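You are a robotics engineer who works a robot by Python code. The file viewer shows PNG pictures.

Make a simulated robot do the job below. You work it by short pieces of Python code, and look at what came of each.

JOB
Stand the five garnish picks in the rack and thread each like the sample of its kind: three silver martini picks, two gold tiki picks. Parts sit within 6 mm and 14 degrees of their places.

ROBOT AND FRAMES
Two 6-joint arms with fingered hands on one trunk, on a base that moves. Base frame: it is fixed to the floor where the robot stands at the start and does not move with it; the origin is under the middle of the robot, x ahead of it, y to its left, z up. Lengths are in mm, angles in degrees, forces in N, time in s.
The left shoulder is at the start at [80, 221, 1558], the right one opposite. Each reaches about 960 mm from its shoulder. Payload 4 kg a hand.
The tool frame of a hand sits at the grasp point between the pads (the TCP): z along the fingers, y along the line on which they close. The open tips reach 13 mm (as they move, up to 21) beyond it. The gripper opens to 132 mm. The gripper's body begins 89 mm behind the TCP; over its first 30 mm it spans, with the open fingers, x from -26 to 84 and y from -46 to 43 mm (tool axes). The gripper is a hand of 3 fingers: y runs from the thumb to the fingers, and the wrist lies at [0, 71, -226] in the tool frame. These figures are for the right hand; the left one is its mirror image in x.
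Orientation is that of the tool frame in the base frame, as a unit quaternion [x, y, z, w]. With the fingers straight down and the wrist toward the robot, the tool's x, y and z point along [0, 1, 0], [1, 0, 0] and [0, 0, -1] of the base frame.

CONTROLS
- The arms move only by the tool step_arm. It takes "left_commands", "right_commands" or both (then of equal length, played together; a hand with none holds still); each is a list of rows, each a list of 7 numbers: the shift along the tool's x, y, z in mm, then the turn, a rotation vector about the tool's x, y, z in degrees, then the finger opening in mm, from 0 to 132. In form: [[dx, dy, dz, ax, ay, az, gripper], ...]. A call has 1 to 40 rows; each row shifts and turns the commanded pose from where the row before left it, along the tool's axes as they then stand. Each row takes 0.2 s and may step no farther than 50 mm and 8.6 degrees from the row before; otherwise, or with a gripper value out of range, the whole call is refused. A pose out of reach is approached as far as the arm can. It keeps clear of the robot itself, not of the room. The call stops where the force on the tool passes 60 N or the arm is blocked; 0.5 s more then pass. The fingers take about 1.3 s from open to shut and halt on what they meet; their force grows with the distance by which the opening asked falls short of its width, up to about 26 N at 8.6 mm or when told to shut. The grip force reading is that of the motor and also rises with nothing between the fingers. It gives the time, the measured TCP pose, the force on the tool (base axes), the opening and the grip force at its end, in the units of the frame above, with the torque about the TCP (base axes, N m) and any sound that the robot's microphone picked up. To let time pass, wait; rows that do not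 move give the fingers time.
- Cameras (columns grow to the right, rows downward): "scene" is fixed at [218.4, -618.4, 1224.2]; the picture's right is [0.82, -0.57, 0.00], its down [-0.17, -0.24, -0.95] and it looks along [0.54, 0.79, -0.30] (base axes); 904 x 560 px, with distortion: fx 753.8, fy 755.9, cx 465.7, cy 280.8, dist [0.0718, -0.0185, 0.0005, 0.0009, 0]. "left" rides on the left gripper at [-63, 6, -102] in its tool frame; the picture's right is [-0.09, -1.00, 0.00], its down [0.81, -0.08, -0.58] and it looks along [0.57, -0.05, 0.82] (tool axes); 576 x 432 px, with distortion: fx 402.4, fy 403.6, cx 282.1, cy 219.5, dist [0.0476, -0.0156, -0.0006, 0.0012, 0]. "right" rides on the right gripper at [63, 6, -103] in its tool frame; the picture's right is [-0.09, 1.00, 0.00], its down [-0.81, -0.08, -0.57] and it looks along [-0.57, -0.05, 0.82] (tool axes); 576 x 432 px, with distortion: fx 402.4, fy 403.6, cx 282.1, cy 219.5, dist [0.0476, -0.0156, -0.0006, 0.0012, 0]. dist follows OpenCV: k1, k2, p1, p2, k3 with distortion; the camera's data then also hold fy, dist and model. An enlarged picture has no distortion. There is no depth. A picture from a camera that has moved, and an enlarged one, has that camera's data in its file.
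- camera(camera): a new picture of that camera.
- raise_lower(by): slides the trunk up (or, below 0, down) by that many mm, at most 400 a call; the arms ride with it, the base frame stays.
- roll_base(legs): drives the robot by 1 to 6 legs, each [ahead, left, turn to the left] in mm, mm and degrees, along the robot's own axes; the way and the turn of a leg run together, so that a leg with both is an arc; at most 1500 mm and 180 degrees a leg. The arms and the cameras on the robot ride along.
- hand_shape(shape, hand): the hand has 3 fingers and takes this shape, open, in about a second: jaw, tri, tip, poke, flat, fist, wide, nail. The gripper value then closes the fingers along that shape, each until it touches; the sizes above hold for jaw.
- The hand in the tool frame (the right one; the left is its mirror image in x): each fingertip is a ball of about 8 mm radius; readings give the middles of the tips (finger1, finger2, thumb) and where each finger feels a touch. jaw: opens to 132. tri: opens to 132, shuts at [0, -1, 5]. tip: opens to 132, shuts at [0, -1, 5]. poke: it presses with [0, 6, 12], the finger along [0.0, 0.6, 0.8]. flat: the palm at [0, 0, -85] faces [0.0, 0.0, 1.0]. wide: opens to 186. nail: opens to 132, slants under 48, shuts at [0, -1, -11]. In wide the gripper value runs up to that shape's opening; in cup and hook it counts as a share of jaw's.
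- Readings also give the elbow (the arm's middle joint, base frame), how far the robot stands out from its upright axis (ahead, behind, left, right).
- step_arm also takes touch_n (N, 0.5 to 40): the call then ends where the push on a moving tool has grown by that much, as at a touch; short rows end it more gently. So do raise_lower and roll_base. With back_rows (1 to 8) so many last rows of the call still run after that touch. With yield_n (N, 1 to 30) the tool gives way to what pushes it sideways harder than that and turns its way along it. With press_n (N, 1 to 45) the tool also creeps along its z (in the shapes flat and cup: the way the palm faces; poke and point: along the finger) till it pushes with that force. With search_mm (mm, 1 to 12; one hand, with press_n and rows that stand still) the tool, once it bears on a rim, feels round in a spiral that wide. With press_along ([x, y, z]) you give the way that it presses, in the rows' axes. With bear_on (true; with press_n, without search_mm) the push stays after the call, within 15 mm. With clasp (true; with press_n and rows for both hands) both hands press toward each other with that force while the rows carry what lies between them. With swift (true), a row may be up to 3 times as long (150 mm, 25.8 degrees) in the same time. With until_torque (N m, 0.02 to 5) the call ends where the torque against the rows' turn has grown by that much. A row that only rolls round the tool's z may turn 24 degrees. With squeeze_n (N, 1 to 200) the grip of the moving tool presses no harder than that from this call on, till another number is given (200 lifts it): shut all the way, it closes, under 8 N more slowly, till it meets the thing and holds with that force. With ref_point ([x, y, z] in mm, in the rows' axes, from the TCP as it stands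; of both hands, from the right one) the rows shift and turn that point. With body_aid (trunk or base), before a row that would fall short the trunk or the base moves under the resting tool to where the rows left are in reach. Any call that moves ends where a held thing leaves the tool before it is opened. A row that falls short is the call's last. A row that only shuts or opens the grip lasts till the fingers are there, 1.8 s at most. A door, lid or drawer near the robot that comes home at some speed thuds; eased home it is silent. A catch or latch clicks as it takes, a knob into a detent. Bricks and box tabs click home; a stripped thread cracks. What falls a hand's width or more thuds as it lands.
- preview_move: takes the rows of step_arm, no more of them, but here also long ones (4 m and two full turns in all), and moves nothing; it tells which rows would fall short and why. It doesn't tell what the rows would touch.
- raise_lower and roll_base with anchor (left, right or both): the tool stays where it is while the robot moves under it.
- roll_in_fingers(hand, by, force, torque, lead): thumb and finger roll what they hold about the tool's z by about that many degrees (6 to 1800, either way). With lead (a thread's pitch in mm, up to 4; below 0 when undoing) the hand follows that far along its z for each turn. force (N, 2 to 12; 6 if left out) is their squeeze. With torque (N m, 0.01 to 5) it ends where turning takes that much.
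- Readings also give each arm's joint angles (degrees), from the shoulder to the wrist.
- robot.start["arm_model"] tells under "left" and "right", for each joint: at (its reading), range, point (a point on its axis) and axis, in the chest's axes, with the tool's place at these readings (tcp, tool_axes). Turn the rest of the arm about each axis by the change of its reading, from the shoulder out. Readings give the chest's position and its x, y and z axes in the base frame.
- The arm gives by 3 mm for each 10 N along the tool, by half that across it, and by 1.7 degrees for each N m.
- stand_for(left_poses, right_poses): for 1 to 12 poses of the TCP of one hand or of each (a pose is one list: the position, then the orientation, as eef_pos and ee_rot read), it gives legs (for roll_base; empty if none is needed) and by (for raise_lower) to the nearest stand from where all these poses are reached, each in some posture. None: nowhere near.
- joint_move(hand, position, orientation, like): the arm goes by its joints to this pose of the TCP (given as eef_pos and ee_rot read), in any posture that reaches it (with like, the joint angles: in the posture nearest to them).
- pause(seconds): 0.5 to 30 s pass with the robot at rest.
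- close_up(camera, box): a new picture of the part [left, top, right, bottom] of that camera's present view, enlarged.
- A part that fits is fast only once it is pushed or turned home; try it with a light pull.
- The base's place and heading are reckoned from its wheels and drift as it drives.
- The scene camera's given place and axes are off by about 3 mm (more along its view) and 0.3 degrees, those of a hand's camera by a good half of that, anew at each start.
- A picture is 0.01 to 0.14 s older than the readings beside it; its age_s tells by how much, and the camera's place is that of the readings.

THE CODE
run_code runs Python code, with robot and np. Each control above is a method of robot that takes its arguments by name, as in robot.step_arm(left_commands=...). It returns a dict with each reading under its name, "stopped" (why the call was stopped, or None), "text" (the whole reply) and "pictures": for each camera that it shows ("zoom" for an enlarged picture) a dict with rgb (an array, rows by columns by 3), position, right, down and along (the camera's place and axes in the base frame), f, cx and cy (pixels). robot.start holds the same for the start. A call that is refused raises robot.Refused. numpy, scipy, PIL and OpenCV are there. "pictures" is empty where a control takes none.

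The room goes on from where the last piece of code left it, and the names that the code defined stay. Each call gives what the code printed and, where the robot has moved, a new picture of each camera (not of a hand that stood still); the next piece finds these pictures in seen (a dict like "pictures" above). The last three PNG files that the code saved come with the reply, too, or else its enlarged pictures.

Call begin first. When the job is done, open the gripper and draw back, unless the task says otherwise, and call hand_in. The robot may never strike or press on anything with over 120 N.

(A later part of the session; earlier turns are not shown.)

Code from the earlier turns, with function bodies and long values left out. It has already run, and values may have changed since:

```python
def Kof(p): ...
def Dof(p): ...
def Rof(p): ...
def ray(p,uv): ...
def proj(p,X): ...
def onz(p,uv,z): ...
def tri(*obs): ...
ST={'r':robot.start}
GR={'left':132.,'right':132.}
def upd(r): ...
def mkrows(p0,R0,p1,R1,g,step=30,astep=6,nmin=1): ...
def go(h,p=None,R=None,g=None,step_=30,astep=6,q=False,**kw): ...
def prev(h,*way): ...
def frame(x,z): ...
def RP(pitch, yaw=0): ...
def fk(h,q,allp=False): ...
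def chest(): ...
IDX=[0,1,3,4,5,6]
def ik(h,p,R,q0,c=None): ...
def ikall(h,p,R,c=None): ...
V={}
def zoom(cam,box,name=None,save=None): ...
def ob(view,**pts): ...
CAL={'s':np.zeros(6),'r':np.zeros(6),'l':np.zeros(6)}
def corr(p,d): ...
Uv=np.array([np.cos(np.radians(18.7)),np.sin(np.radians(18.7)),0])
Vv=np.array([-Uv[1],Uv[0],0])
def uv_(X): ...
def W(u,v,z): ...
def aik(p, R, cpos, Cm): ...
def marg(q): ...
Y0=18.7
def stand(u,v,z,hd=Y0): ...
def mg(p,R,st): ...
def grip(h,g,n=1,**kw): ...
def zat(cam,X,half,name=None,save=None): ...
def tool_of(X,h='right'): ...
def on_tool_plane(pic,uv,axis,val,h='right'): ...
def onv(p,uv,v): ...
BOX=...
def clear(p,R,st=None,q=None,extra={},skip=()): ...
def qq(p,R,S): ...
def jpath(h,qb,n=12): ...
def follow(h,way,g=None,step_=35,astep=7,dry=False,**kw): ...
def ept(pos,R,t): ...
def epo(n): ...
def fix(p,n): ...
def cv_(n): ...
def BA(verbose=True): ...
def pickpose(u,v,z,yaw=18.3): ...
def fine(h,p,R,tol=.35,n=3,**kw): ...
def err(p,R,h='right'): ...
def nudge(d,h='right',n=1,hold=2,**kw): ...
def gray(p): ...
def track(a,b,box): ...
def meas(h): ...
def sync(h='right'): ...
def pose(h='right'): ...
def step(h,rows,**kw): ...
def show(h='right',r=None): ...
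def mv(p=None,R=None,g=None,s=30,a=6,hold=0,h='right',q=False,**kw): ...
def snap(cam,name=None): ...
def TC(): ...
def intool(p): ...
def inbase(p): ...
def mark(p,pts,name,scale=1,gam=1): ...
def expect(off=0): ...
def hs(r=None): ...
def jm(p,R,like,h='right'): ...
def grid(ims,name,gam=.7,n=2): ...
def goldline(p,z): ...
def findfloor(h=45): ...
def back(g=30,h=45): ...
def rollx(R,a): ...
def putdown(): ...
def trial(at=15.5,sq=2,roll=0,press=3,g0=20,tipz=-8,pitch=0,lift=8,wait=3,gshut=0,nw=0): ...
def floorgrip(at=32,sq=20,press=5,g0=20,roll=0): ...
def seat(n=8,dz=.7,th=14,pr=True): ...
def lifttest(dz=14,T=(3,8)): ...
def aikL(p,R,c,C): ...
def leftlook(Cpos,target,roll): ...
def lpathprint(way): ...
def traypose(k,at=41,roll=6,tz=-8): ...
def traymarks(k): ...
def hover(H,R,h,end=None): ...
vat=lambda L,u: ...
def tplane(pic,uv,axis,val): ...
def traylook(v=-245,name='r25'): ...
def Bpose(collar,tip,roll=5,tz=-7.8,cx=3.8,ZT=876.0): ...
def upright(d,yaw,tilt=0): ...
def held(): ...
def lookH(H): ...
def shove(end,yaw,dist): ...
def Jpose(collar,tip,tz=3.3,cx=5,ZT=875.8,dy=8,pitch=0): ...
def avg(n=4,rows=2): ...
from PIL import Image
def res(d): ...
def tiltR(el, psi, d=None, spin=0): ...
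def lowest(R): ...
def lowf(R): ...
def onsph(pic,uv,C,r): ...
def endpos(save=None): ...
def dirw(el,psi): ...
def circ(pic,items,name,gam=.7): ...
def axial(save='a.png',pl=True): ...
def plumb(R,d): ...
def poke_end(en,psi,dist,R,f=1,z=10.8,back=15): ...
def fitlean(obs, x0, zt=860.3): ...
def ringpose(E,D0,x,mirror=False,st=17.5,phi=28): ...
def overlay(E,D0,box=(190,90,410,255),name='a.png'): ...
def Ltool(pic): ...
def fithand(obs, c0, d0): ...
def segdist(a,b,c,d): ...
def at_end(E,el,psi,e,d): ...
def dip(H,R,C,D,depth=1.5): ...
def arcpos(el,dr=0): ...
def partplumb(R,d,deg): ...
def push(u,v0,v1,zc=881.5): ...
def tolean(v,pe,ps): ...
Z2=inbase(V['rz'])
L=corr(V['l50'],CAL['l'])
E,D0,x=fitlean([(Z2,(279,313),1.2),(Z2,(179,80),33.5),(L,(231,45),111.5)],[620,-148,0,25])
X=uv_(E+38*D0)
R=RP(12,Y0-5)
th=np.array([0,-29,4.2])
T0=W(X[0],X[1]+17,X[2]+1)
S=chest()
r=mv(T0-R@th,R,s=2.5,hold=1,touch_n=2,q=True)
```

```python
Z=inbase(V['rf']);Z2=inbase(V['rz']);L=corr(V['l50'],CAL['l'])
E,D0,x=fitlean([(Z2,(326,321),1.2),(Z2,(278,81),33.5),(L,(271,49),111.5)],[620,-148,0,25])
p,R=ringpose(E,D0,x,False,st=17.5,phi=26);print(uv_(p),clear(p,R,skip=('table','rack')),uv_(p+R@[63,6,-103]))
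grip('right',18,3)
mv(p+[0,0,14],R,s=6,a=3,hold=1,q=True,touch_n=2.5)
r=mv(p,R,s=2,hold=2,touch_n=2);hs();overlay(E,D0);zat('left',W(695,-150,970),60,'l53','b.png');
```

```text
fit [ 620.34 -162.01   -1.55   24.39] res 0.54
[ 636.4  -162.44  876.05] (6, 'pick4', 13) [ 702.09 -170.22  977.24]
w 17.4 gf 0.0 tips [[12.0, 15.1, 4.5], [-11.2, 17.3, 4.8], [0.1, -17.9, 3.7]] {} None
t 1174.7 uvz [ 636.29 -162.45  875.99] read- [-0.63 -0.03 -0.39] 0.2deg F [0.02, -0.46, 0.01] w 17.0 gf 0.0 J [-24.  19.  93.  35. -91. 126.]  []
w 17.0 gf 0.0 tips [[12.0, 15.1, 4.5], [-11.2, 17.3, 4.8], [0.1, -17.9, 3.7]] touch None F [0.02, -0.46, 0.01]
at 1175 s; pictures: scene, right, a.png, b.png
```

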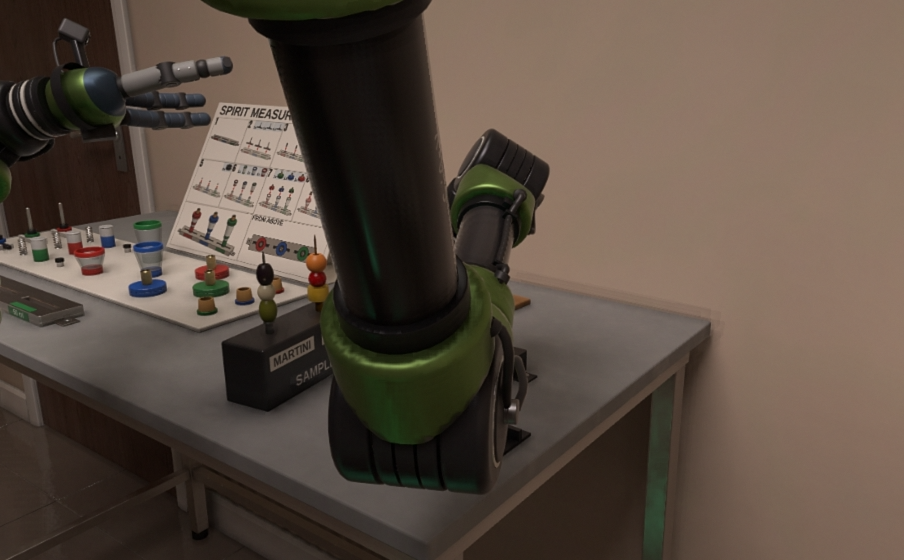

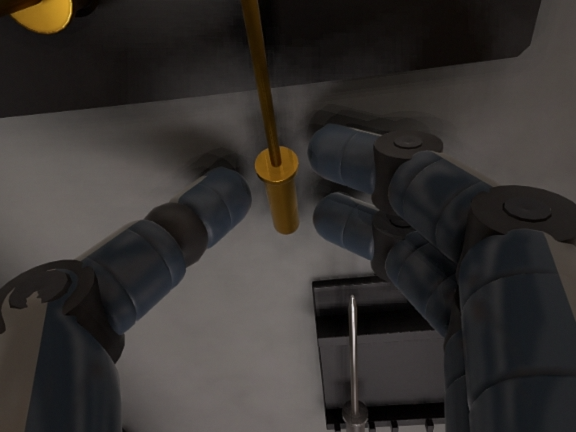

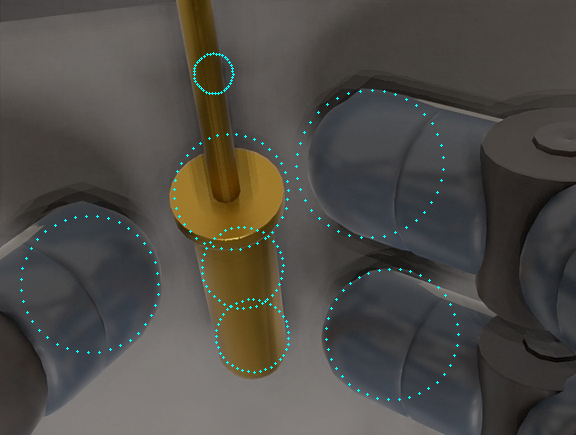

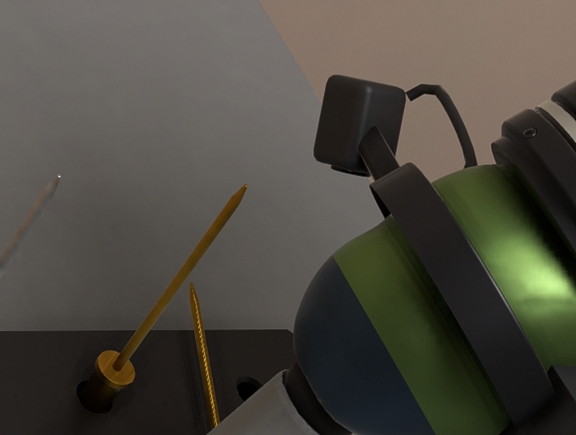

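```python
BZ=[170,60,450,270];ims=[]
step('right',[[0,0,0,0,0,0,8.5]]*3,squeeze_n=3);hs()
step('right',[[0,0,0,0,0,0,5]]*2);hs();ims.append(zoom('right',BZ)['rgb'])
nudge([0,0,5],n=2,hold=1);hs();ims.append(zoom('right',BZ)['rgb'])
if ST['r'].get('right_touch'):
    nudge([0,0,6],n=2,hold=1);hs();ims.append(zoom('right',BZ)['rgb'])
grid(ims,'a.png')
```

```text
w 8.3 gf 2.0 tips [[12.0, 11.7, 4.9], [-11.6, 12.4, 5.1], [0.1, -11.8, 4.4]] touch [[12.4, 6.5, 1.6], [-10.3, 5.6, 6.7], [1.8, -3.8, 3.6]] F [-0.1, -0.02, 0.12] 
w 8.8 gf 2.8 tips [[12.0, 11.7, 4.9], [-11.8, 11.4, 5.4], [0.3, -11.3, 3.7]] touch [[13.3, 6.1, 1.1], [-10.9, 5.6, 5.8], [0.7, -4.2, 4.0]] F [0.05, 0.05, 0.26] 
w 8.8 gf 2.5 tips [[12.0, 11.7, 4.9], [-11.8, 11.4, 5.4], [0.3, -11.3, 3.7]] touch [[13.2, 5.9, 1.2], [-11.2, 4.9, 7.4], [1.6, -4.0, 3.8]] F None 
w 8.8 gf 3.1 tips [[12.0, 11.7, 4.9], [-11.8, 11.4, 5.4], [0.3, -11.3, 3.7]] touch [[13.7, 6.2, 0.8], [-11.5, 5.4, 7.3], [1.5, -3.6, 3.8]] F None
at 1178 s; pictures: scene, right, a.png
```

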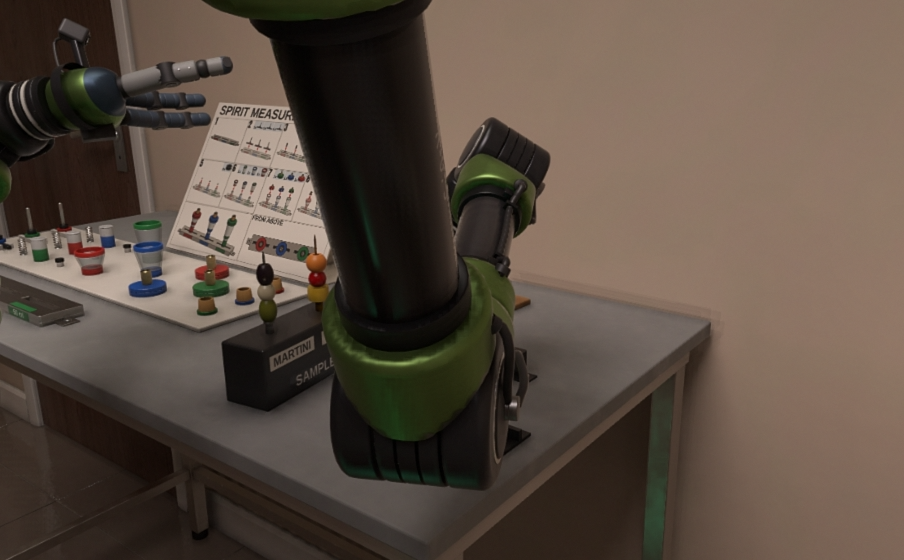

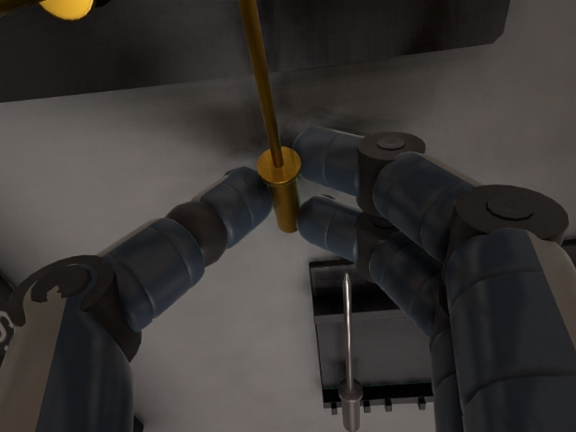

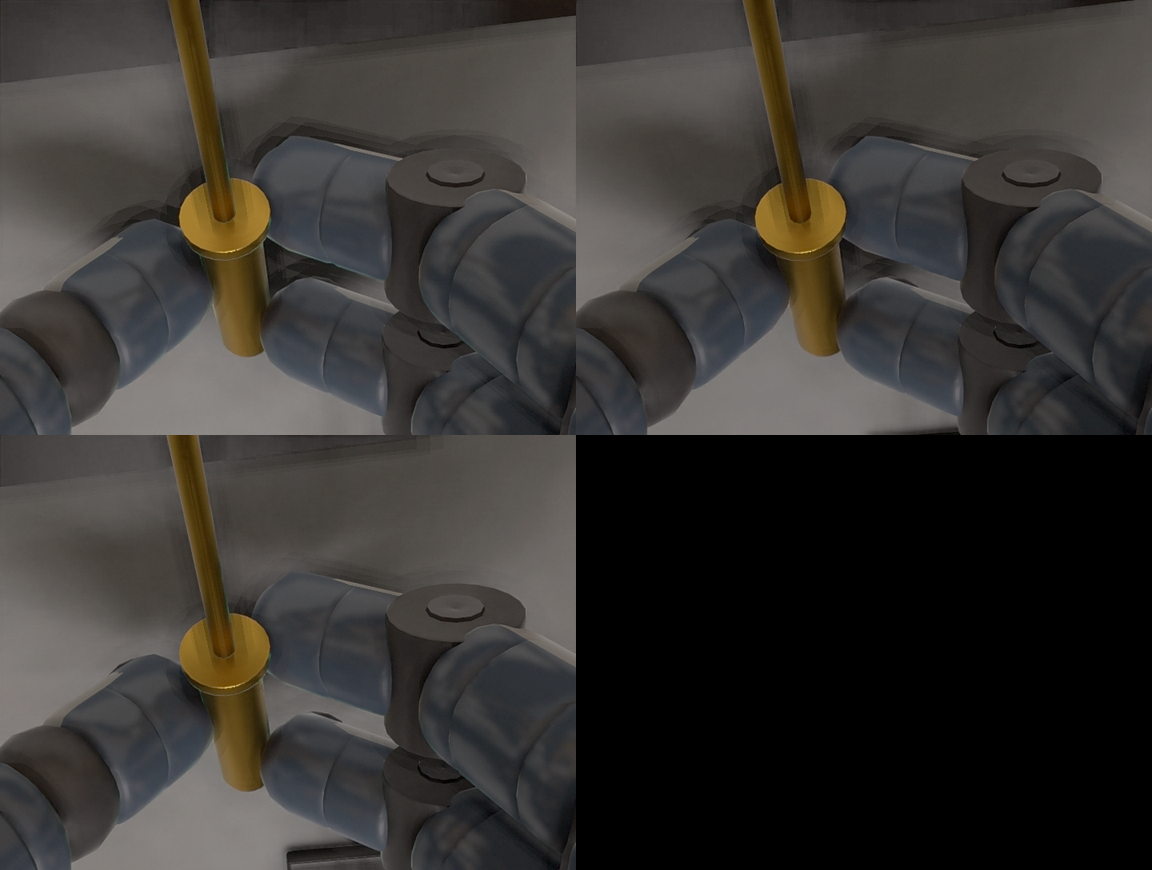

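```python
ims=[]
for i in range(2):
    step('right',[[0,0,0,0,0,0,5]]*4,squeeze_n=8);hs();ims.append(zoom('right',BZ,'rz')['rgb'])
grid(ims,'a.png');snap('right','rf');Image.fromarray(V['rf']['rgb']).save('c.png');zat('left',W(645,-165,915),70,'l50','b.png');
```

```text
w 5.9 gf 5.6 tips [[11.3, 6.5, 2.1], [-11.7, 7.0, 3.3], [0.4, -6.3, 1.3]] touch [[3.8, 7.8, 1.6], [-6.1, 8.0, 2.3], [0.8, 3.1, 1.6]] F [0.14, -0.09, -0.27] 
w 5.5 gf 0.1 tips [[12.3, 11.5, 6.1], [-12.1, 12.1, 5.4], [0.1, -11.1, 3.4]] touch [[4.4, 12.6, 2.5], [-5.0, 12.0, 2.6], None] F [-0.08, 0.07, 0.15] stopped in row 3 (right hand): the held thing left the tool; the commanded pose is now the measured one
at 1180 s; pictures: scene, right, a.png, c.png, b.png
```

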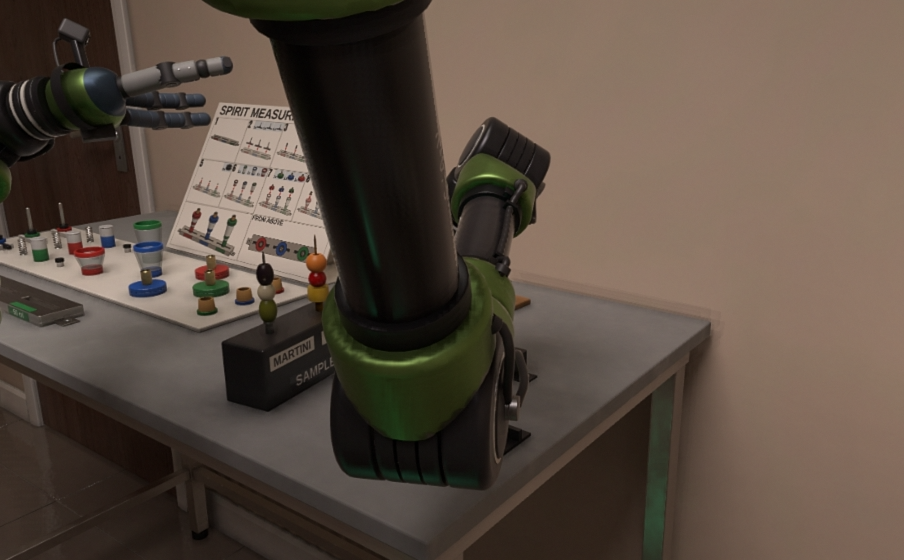

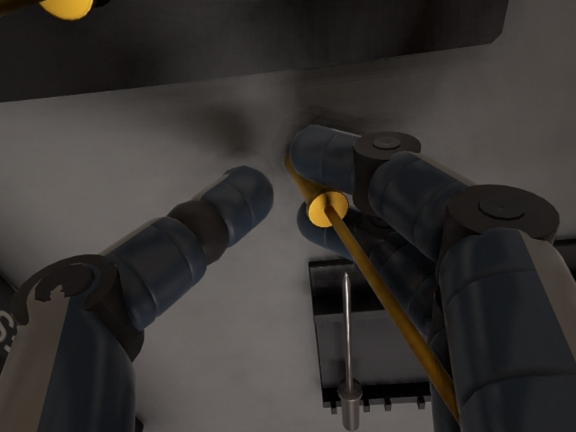

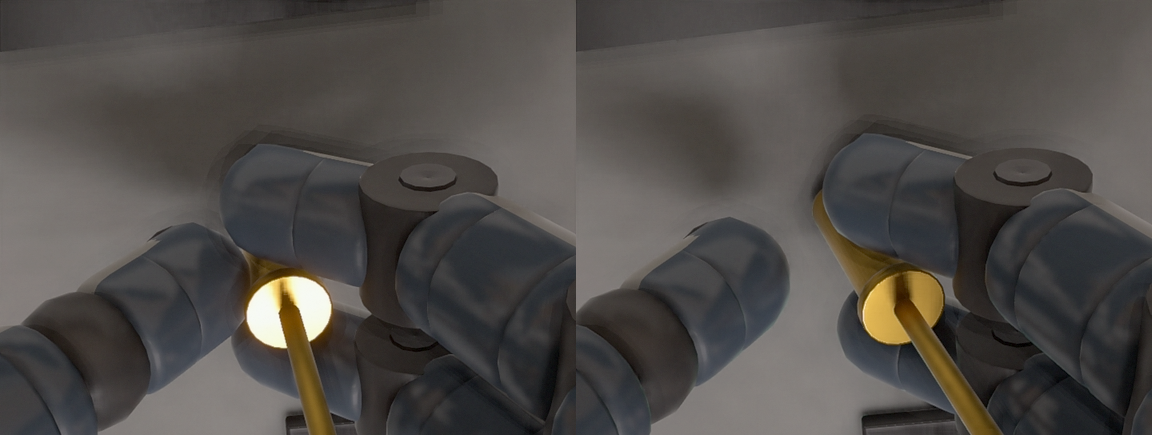

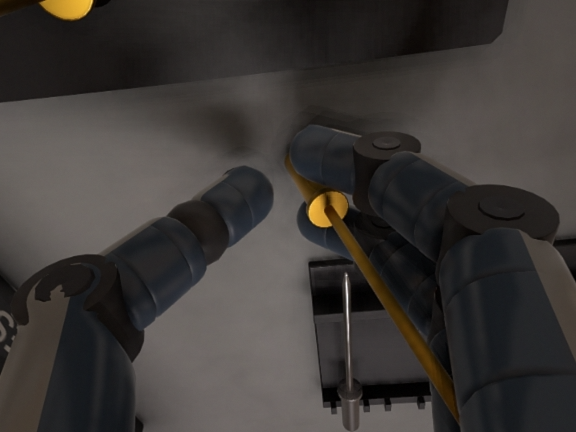

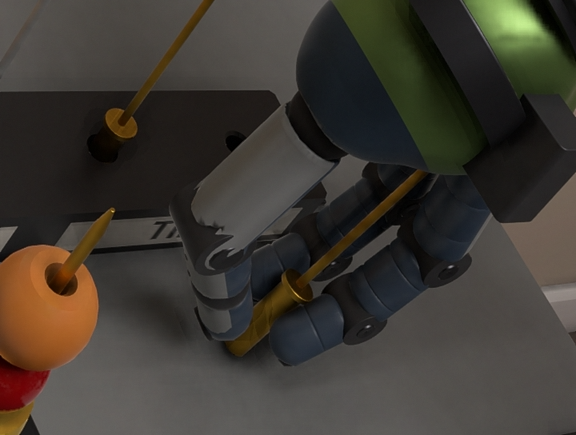

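```python
ims=[];BZ=[200,110,420,275]
nudge([0,0,3],hold=2);hs()
step('right',[[0,0,0,0,0,0,1.5]]*4,squeeze_n=5);hs();ims.append(zoom('right',BZ)['rgb'])
upd(robot.pause(seconds=3));hs();ims.append(zoom('right',BZ)['rgb'])
nudge([0,0,9],n=3,hold=2);hs();ims.append(zoom('right',BZ)['rgb'])
upd(robot.pause(seconds=3));hs();ims.append(zoom('right',BZ,'rz')['rgb'])
grid(ims,'a.png');snap('right','rf');zat('left',W(638,-170,885),40,'l50','b.png');
```

```text
w 5.1 gf 0.1 tips [[12.4, 10.8, 4.1], [-11.4, 11.6, 5.0], [0.1, -11.1, 3.4]] touch [[4.2, 10.5, 4.3], [-3.5, 11.1, 3.9], None] F [0.01, 0.12, -0.32] 
w 0.0 gf 4.8 tips [[12.4, 2.8, 3.9], [-12.1, 5.3, 4.5], [0.3, -4.1, 2.8]] touch None F [0.15, 0.14, -0.19] 
w 0.0 gf 5.0 tips [[12.4, 2.8, 3.9], [-12.1, 3.9, 3.2], [0.3, -4.1, 2.8]] touch None F [0.03, 0.05, -0.02] 
w 0.0 gf 4.8 tips [[12.4, 2.8, 3.9], [-12.1, 3.9, 3.2], [0.3, -4.1, 2.8]] touch None F [-0.02, -0.29, -0.31] 
w 0.0 gf 4.6 tips [[12.4, 2.8, 3.9], [-12.1, 3.9, 3.2], [0.3, -4.1, 2.8]] touch None F [-0.02, 0.02, -0.28]
at 1190 s; pictures: scene, right, a.png, b.png
```

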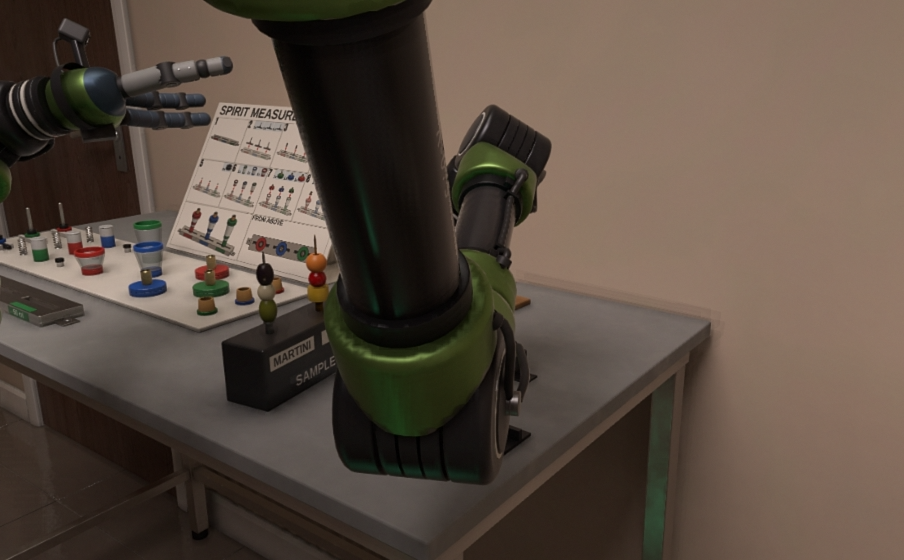

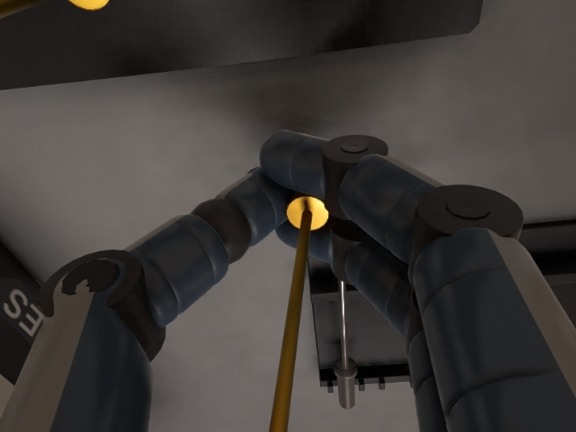

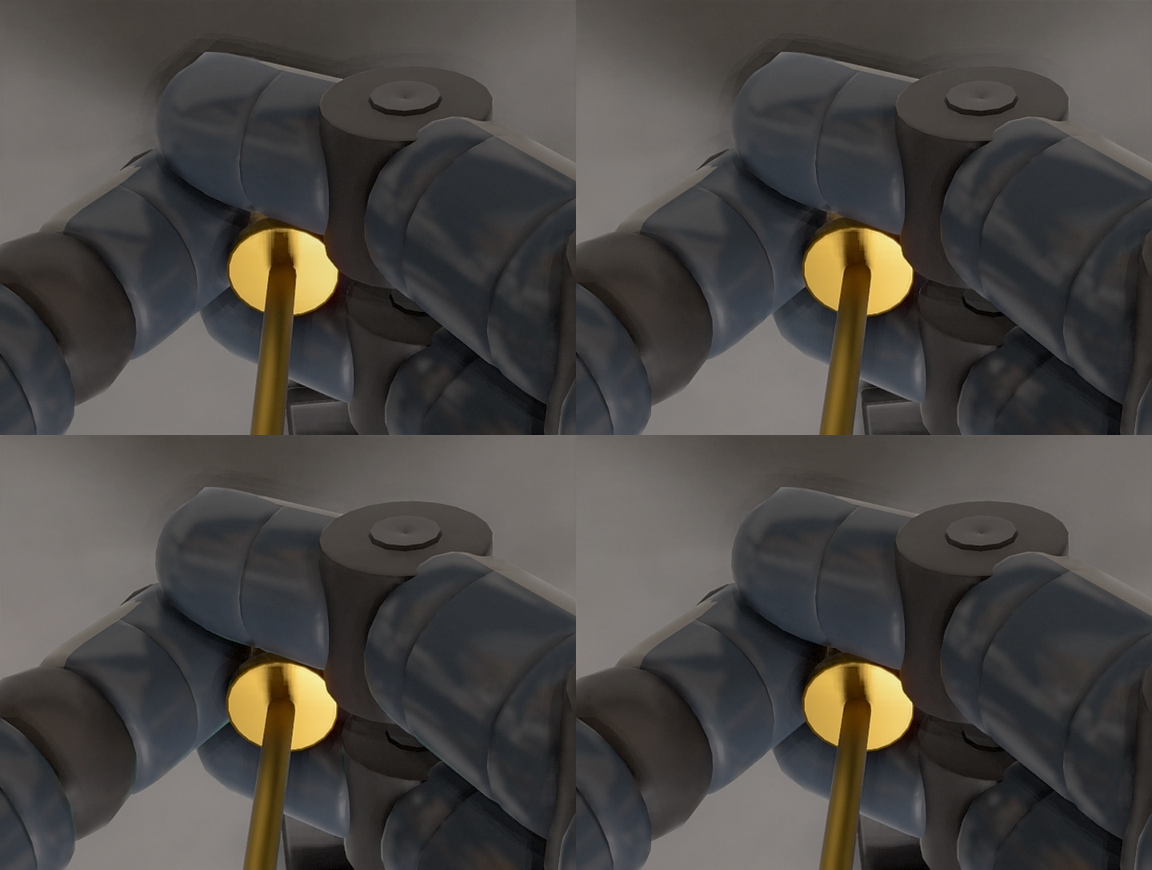

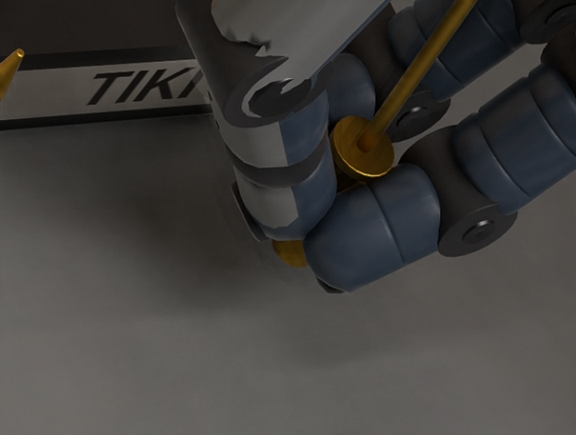

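```python
R=RP(0,Y0-30);S=chest()
way=[(W(636,-190,928),RP(0,Y0-15)),(W(650,-215,928),R),(W(703,-215,928),R),(W(703,-181,928),R)]
for p,R_ in way:
    s=aik(p,R_,*S);print(np.round(s[0][IDX]),clear(p,R_,S,s[0]))
follow('right',way[:3],step_=5,astep=1.5);a=snap('right','r54')
follow('right',way[3:],step_=5,astep=1.5);nudge([0,0,0])
zoom('right',BZ,'rz','a.png');snap('right','rf');zat('left',W(697,-185,905),45,'l50','b.png');Image.fromarray(a['rgb']).save('c.png')
```

```text
[-23.  18. 103.  30. -93. 138.] (31, 'pick4', 7)
[-21.  16. 105.  23. -88. 149.] (31, 'pick4', 7)
[-19.  23.  95.  24. -86. 145.] (31, 'pick4', 7)
[-22.  25.  92.  23. -84. 148.] (7, 'pick4', 7)
t 1197.1 uvz [ 703.2  -214.87  928.32] read- [0.3  0.19 0.48] 0.2deg F [0.9, -0.3, -0.2] w 0.0 gf 5.3 J [-19.  23.  96.  25. -86. 146.]  []
t 1198.9 uvz [ 703.37 -181.16  927.96] read- [ 2.09 -0.93 -0.25] 0.2deg F [0.1, 0.2, 0.4] w 0.0 gf 5.1 J [-22.  24.  93.  22. -84. 148.]  []
at 1200 s; pictures: scene, right, a.png, b.png, c.png
```

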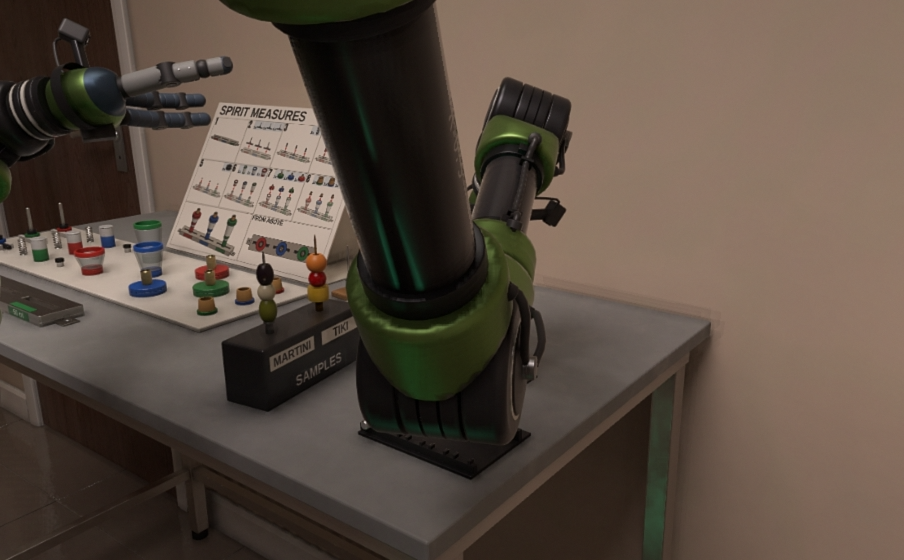

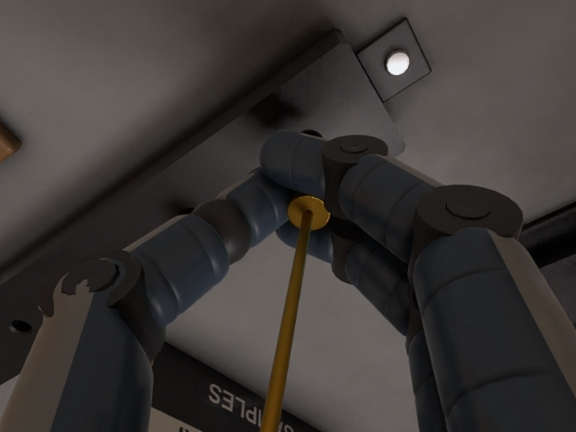

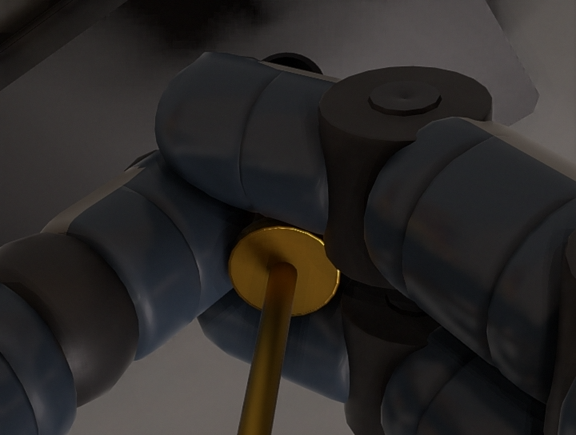

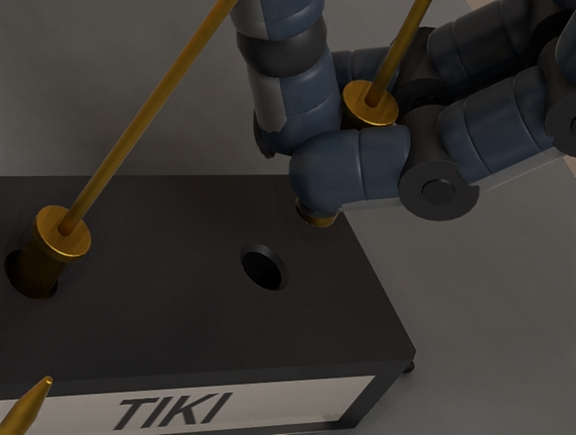

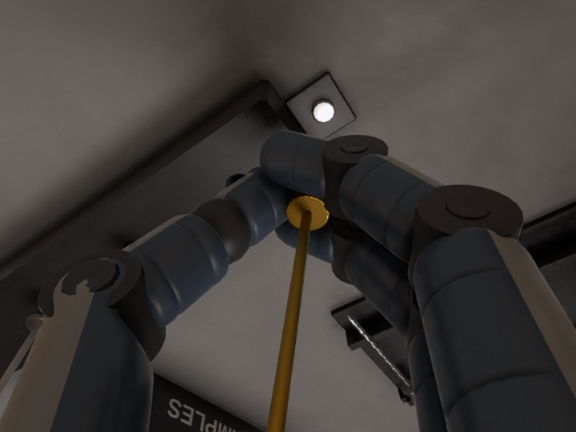

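```python
Lt=Ltool(V['l50']);T=intool(V['rz']);T2=intool(V['rf']);P,R=pose()
C,D=fithand([(Lt,(371,102),33.5,.5),(Lt,(423,2),None,.5),(Lt,(316,207),1.2,.3),(T,(283,270),33.5,1),(T2,(268,430),None,1)],[0,7,-8],[0,-.15,-1])
L=corr(V['l50'],CAL['l']);print('H5 left',uv_(onz(L,(264,267),885.4)),'right',uv_(onz(inbase(V['rz']),(294,80),885.4)))
en=C-33.5*D;R2=plumb(R,D);H=W(697.5,-191,885.4);S=chest();p=H+[0,0,4]-R2@en;s=aik(p,R2,*S);print(np.round(s[0][IDX]),clear(p,R2,S,s[0],skip=('rack',)))
mv(p,R2,s=2,a=1,hold=2,touch_n=2.5)
ims=[zat('left',H+[0,0,14],28,'l50')['rgb'],zoom('right',BZ,'rz')['rgb']];snap('right','rf');grid(ims,'a.png',gam=.55)
```

```text
collar [ 1.22  7.25 -9.52] d [-0.05 -0.17 -0.98] end [ 2.9  13.06 23.43] res 0.3 end uvz [ 699.34 -193.92  904.52] el 79.61475072098382
H5 left [ 699.15 -192.01  885.4 ] right [ 696.82 -190.71  885.4 ]
[-18.  20.  95.  32. -76. 144.] (8, 'pick4', 7)
t 1202.4 uvz [ 700.52 -182.53  914.7 ] read- [ 0.41  0.17 -0.9 ] 0.2deg F [-0.12, 0.01, 0.21] w 0.0 gf 4.9 J [-19.  19.  96.  32. -76. 145.]  []
at 1202 s; pictures: scene, right, a.png
```

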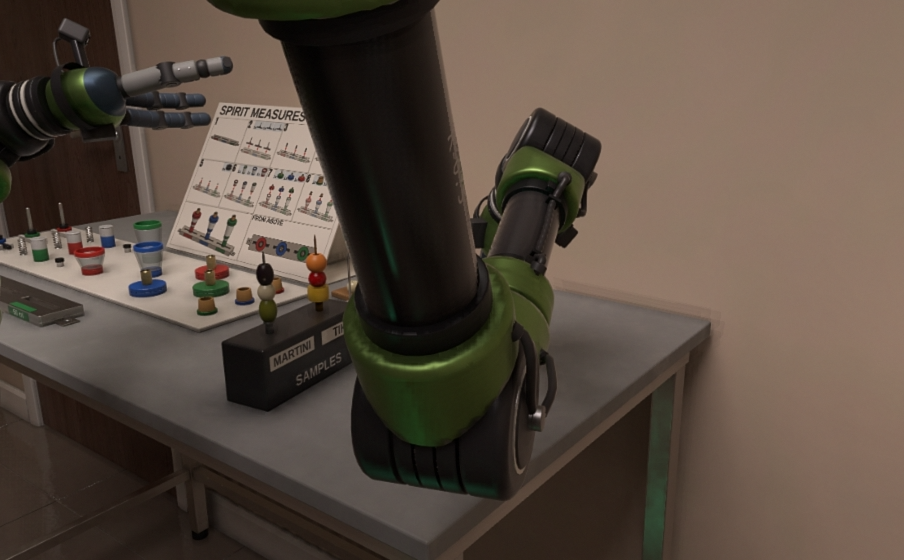

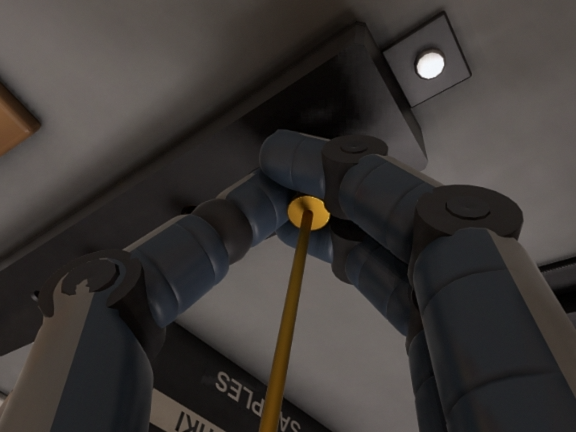

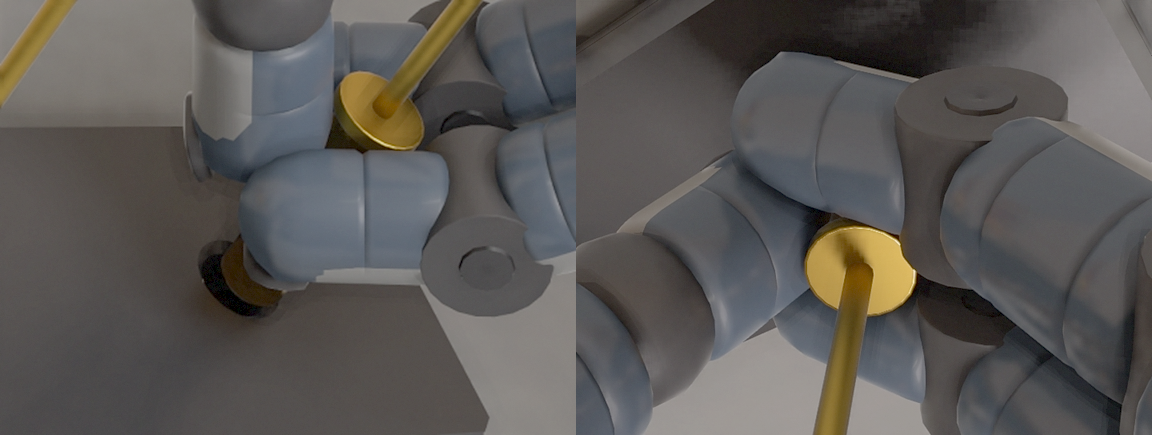

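```python
H=H+Uv*.6
r=mv(H+[0,0,-3]-R2@en,R2,s=1,hold=2,touch_n=2);hs();ims=[zat('left',H+[0,0,14],28,'l50')['rgb']]
if not r['stopped']:
    r=mv(H+[0,0,-7.5]-R2@en,R2,s=1,hold=2,touch_n=2);hs();ims.append(zat('left',H+[0,0,14],28,'l50')['rgb'])
ims.append(zoom('right',BZ,'rz')['rgb']);grid(ims,'a.png',gam=.55)
```

```text
t 1204.4 uvz [ 701.14 -182.63  907.77] read- [ 0.52 -0.39 -0.47] 0.2deg F [-0.15, 0.25, -0.54] w 0.0 gf 4.8 J [-18.  19.  96.  32. -76. 144.]  []
w 0.0 gf 4.8 tips [[12.4, 3.5, 3.7], [-12.1, 3.9, 3.2], [0.3, -4.1, 2.8]] touch None F [-0.15, 0.25, -0.54] 
t 1206.0 uvz [ 701.17 -182.45  903.09] read- [ 0.68  0.63 -1.49] 0.2deg F [0.06, 0.17, -0.15] w 0.0 gf 5.1 J [-18.  19.  95.  32. -75. 144.]  []
w 0.0 gf 5.1 tips [[12.4, 3.5, 3.7], [-12.1, 3.9, 3.2], [0.3, -4.1, 2.8]] touch None F [0.06, 0.17, -0.15]
at 1206 s; pictures: scene, right, a.png
```

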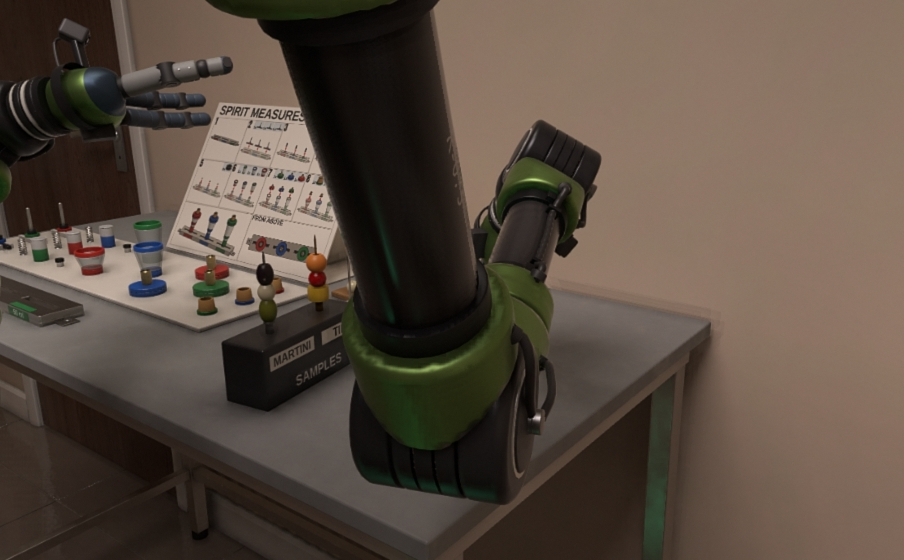

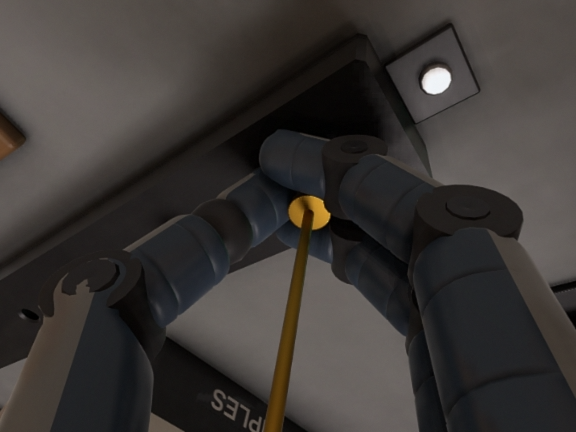

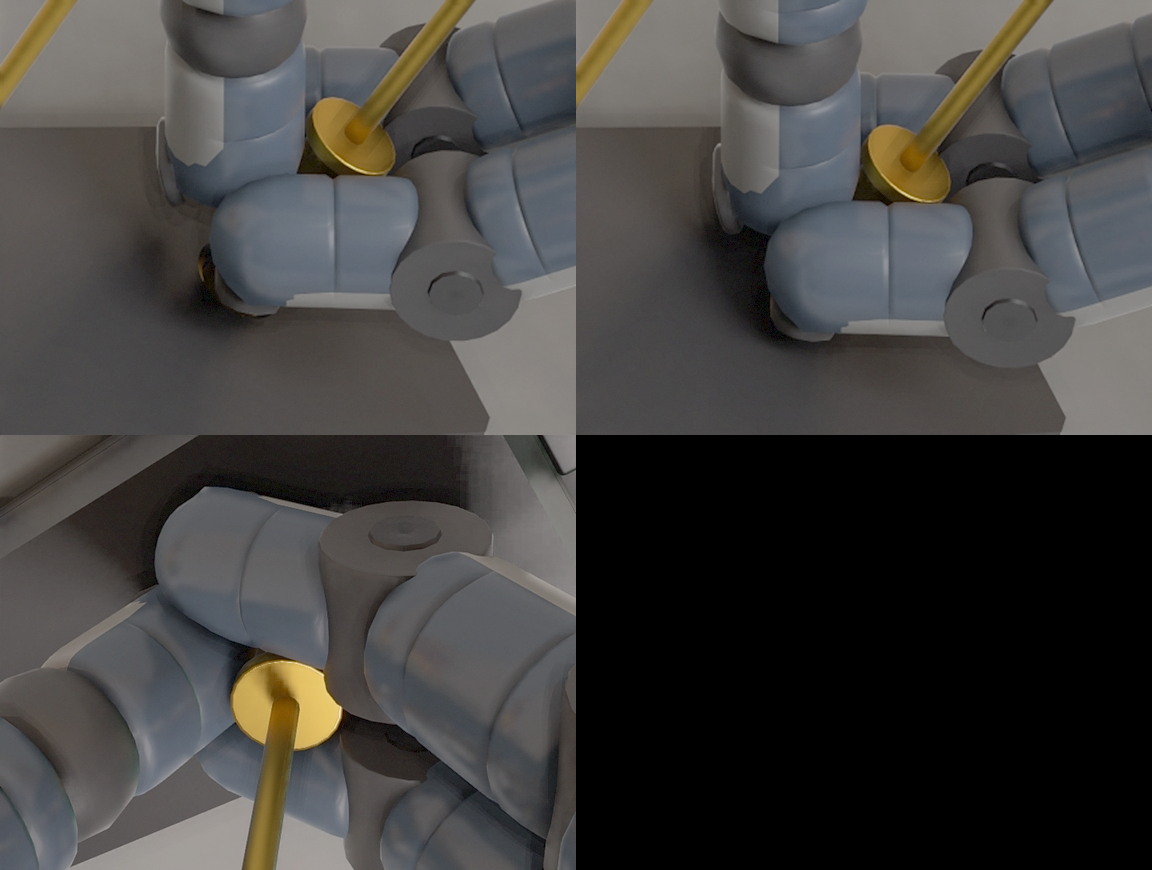

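```python
ims=[]
for g in (5,10,15,20,26):
    d=R2.T@np.array([0,0,.5]);r=step('right',[[*d,0,0,0,g],[0,0,0,0,0,0,g],[0,0,0,0,0,0,g]]);print(g,r['right_mean force'],r.get('right_touch'),r['stopped'])
    if g>5: ims.append(zat('left',H+[0,0,14],28)['rgb'])
grid(ims,'a.png',gam=.55)
```

```text
5 [0.59, -0.5, 0.38] [[5.2, 11.4, 6.7], [-2.8, 11.2, 4.0], None] None
10 [0.06, -0.21, 0.68] [[12.4, 11.8, 10.1], None, None] None
15 [0.04, -0.23, -0.22] None None
20 [-0.12, 0.16, 0.07] None None
26 [0.23, 0.14, -0.59] None None
at 1212 s; pictures: scene, right, a.png
```

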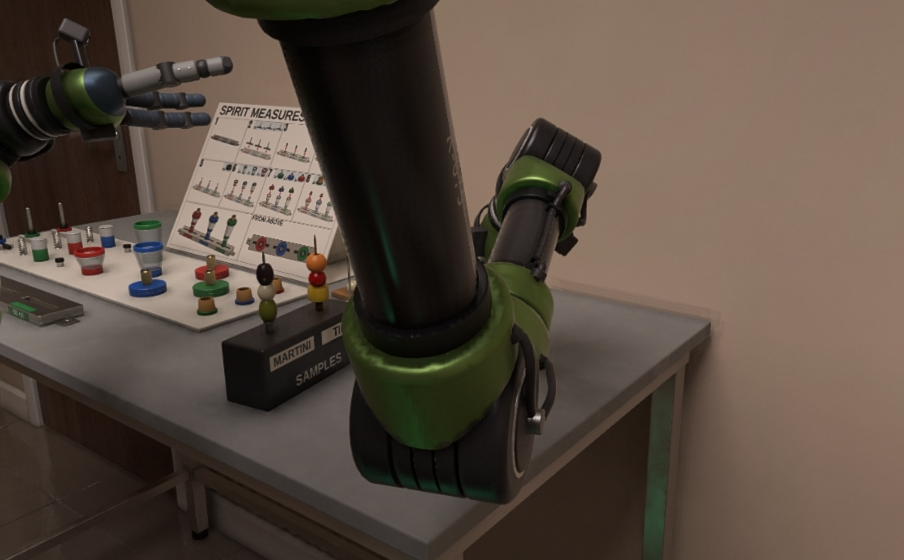

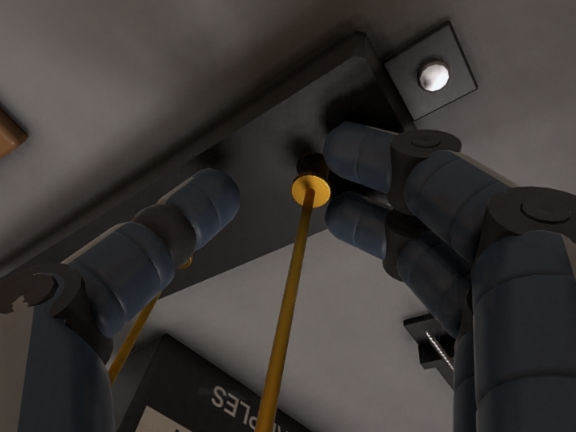

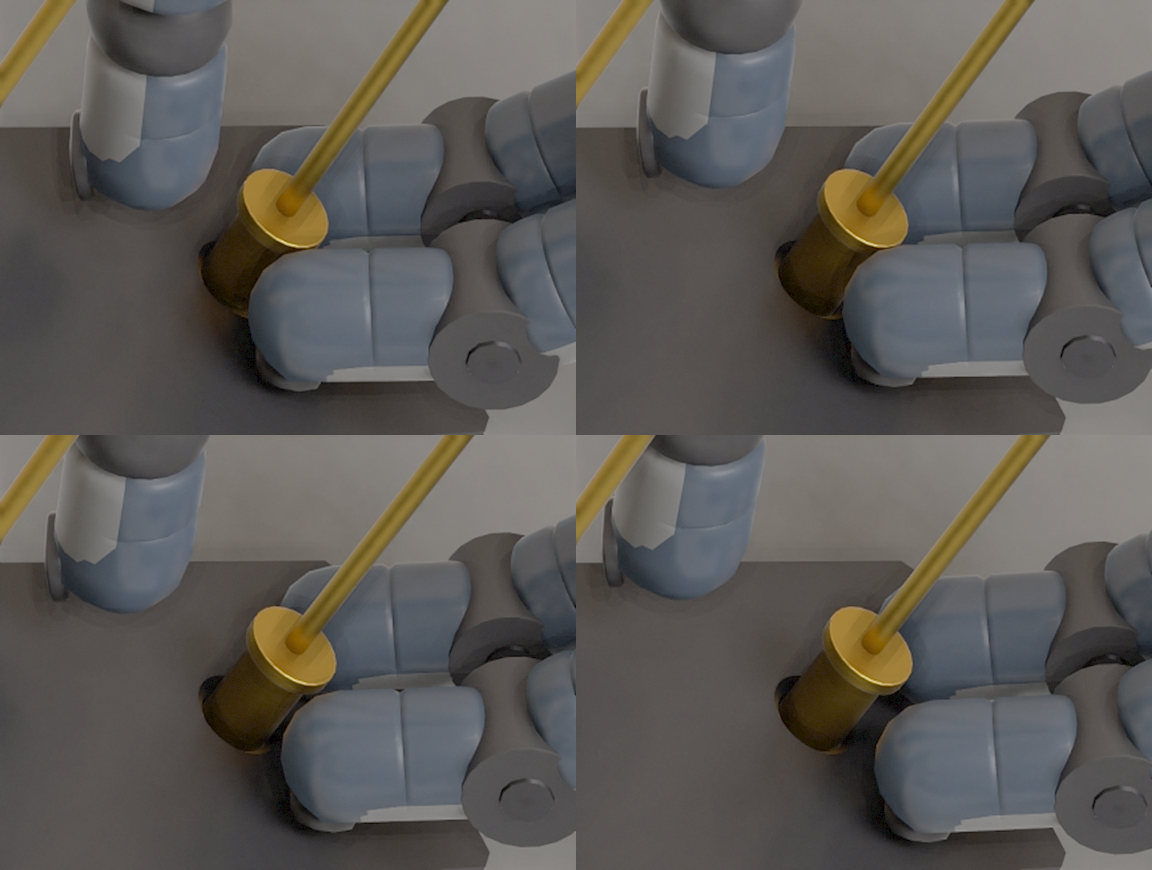

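```python
nudge(R2@[0,6,0]+[0,0,2]);mv(pose()[0]+[0,0,110],s=12,touch_n=2.5)
BOX['pick5']=[690,705,-199,-183,887,984]
follow('right',[(W(600,-190,1015),RP(0,Y0-10)),(W(525,-185,920),RP(0,Y0))],g=40,step_=20,astep=4);nudge([0,0,0])
Z=inbase(snap('right','r55'));Image.fromarray(V['r55']['rgb']).save('b.png');zoom('left',[20,190,380,430],'l52','a.png');
```

```text
t 1217.1 uvz [ 698.69 -188.22 1016.22] read- [ 0.7  -0.58  0.58] 0.0deg F [0.4, 0.7, 0.4] w 24.8 gf 0.1 J [-18.  26. 105.  32. -90. 153.]  []
t 1220.3 uvz [ 524.72 -184.94  920.  ] read- [-0.41  0.08 -0.  ] 0.2deg F [-1.0, -0.9, 0.3] w 38.7 gf 0.1 J [-29.   5. 119.  34. -99. 134.]  []
at 1221 s; pictures: scene, right, b.png, a.png
```

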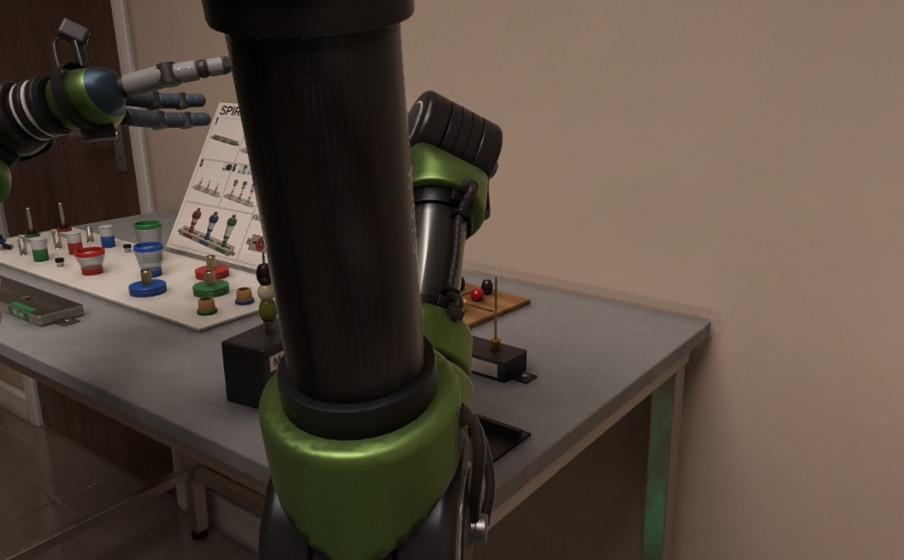

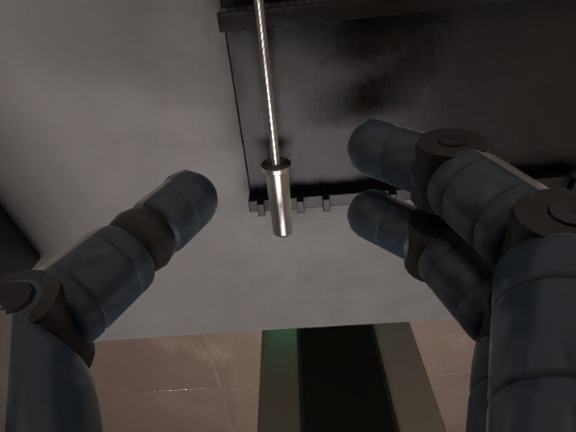

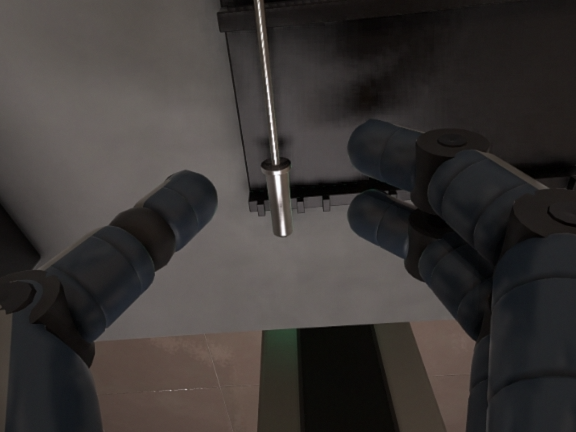

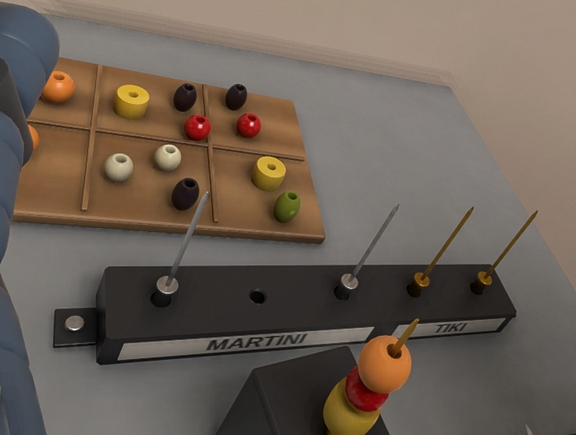

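```python
e=uv_(onz(Z,(283,233),876.5));s_=uv_(onz(Z,(259,2),876.5));yaw=np.degrees(np.arctan2(*(s_-e)[[1,0]]));print(e,s_,yaw)
shove(e,yaw,6)
mv(W(525,-183,915),RP(0,Y0+5),s=15,hold=3);snap('right','r52');zoom('right',[190,110,390,260],'rz','a.png');
```

```text
[ 480.   -181.38  876.5 ] [ 571.63 -182.04  876.5 ] -0.4112525061878388
w 38.7 gf 0.0 tips [[12.1, 27.5, 5.5], [-11.9, 27.0, 4.8], [0.3, -29.1, 3.6]] {} None
t 1230.8 uvz [ 525.32 -183.1   915.08] read- [ 0.48 -0.15  0.12] 0.2deg F [0.23, 0.07, -0.39] w 38.7 gf 0.1 J [ -29.    6.  117.   36. -101.  130.]  []
at 1231 s; pictures: scene, right, a.png
```

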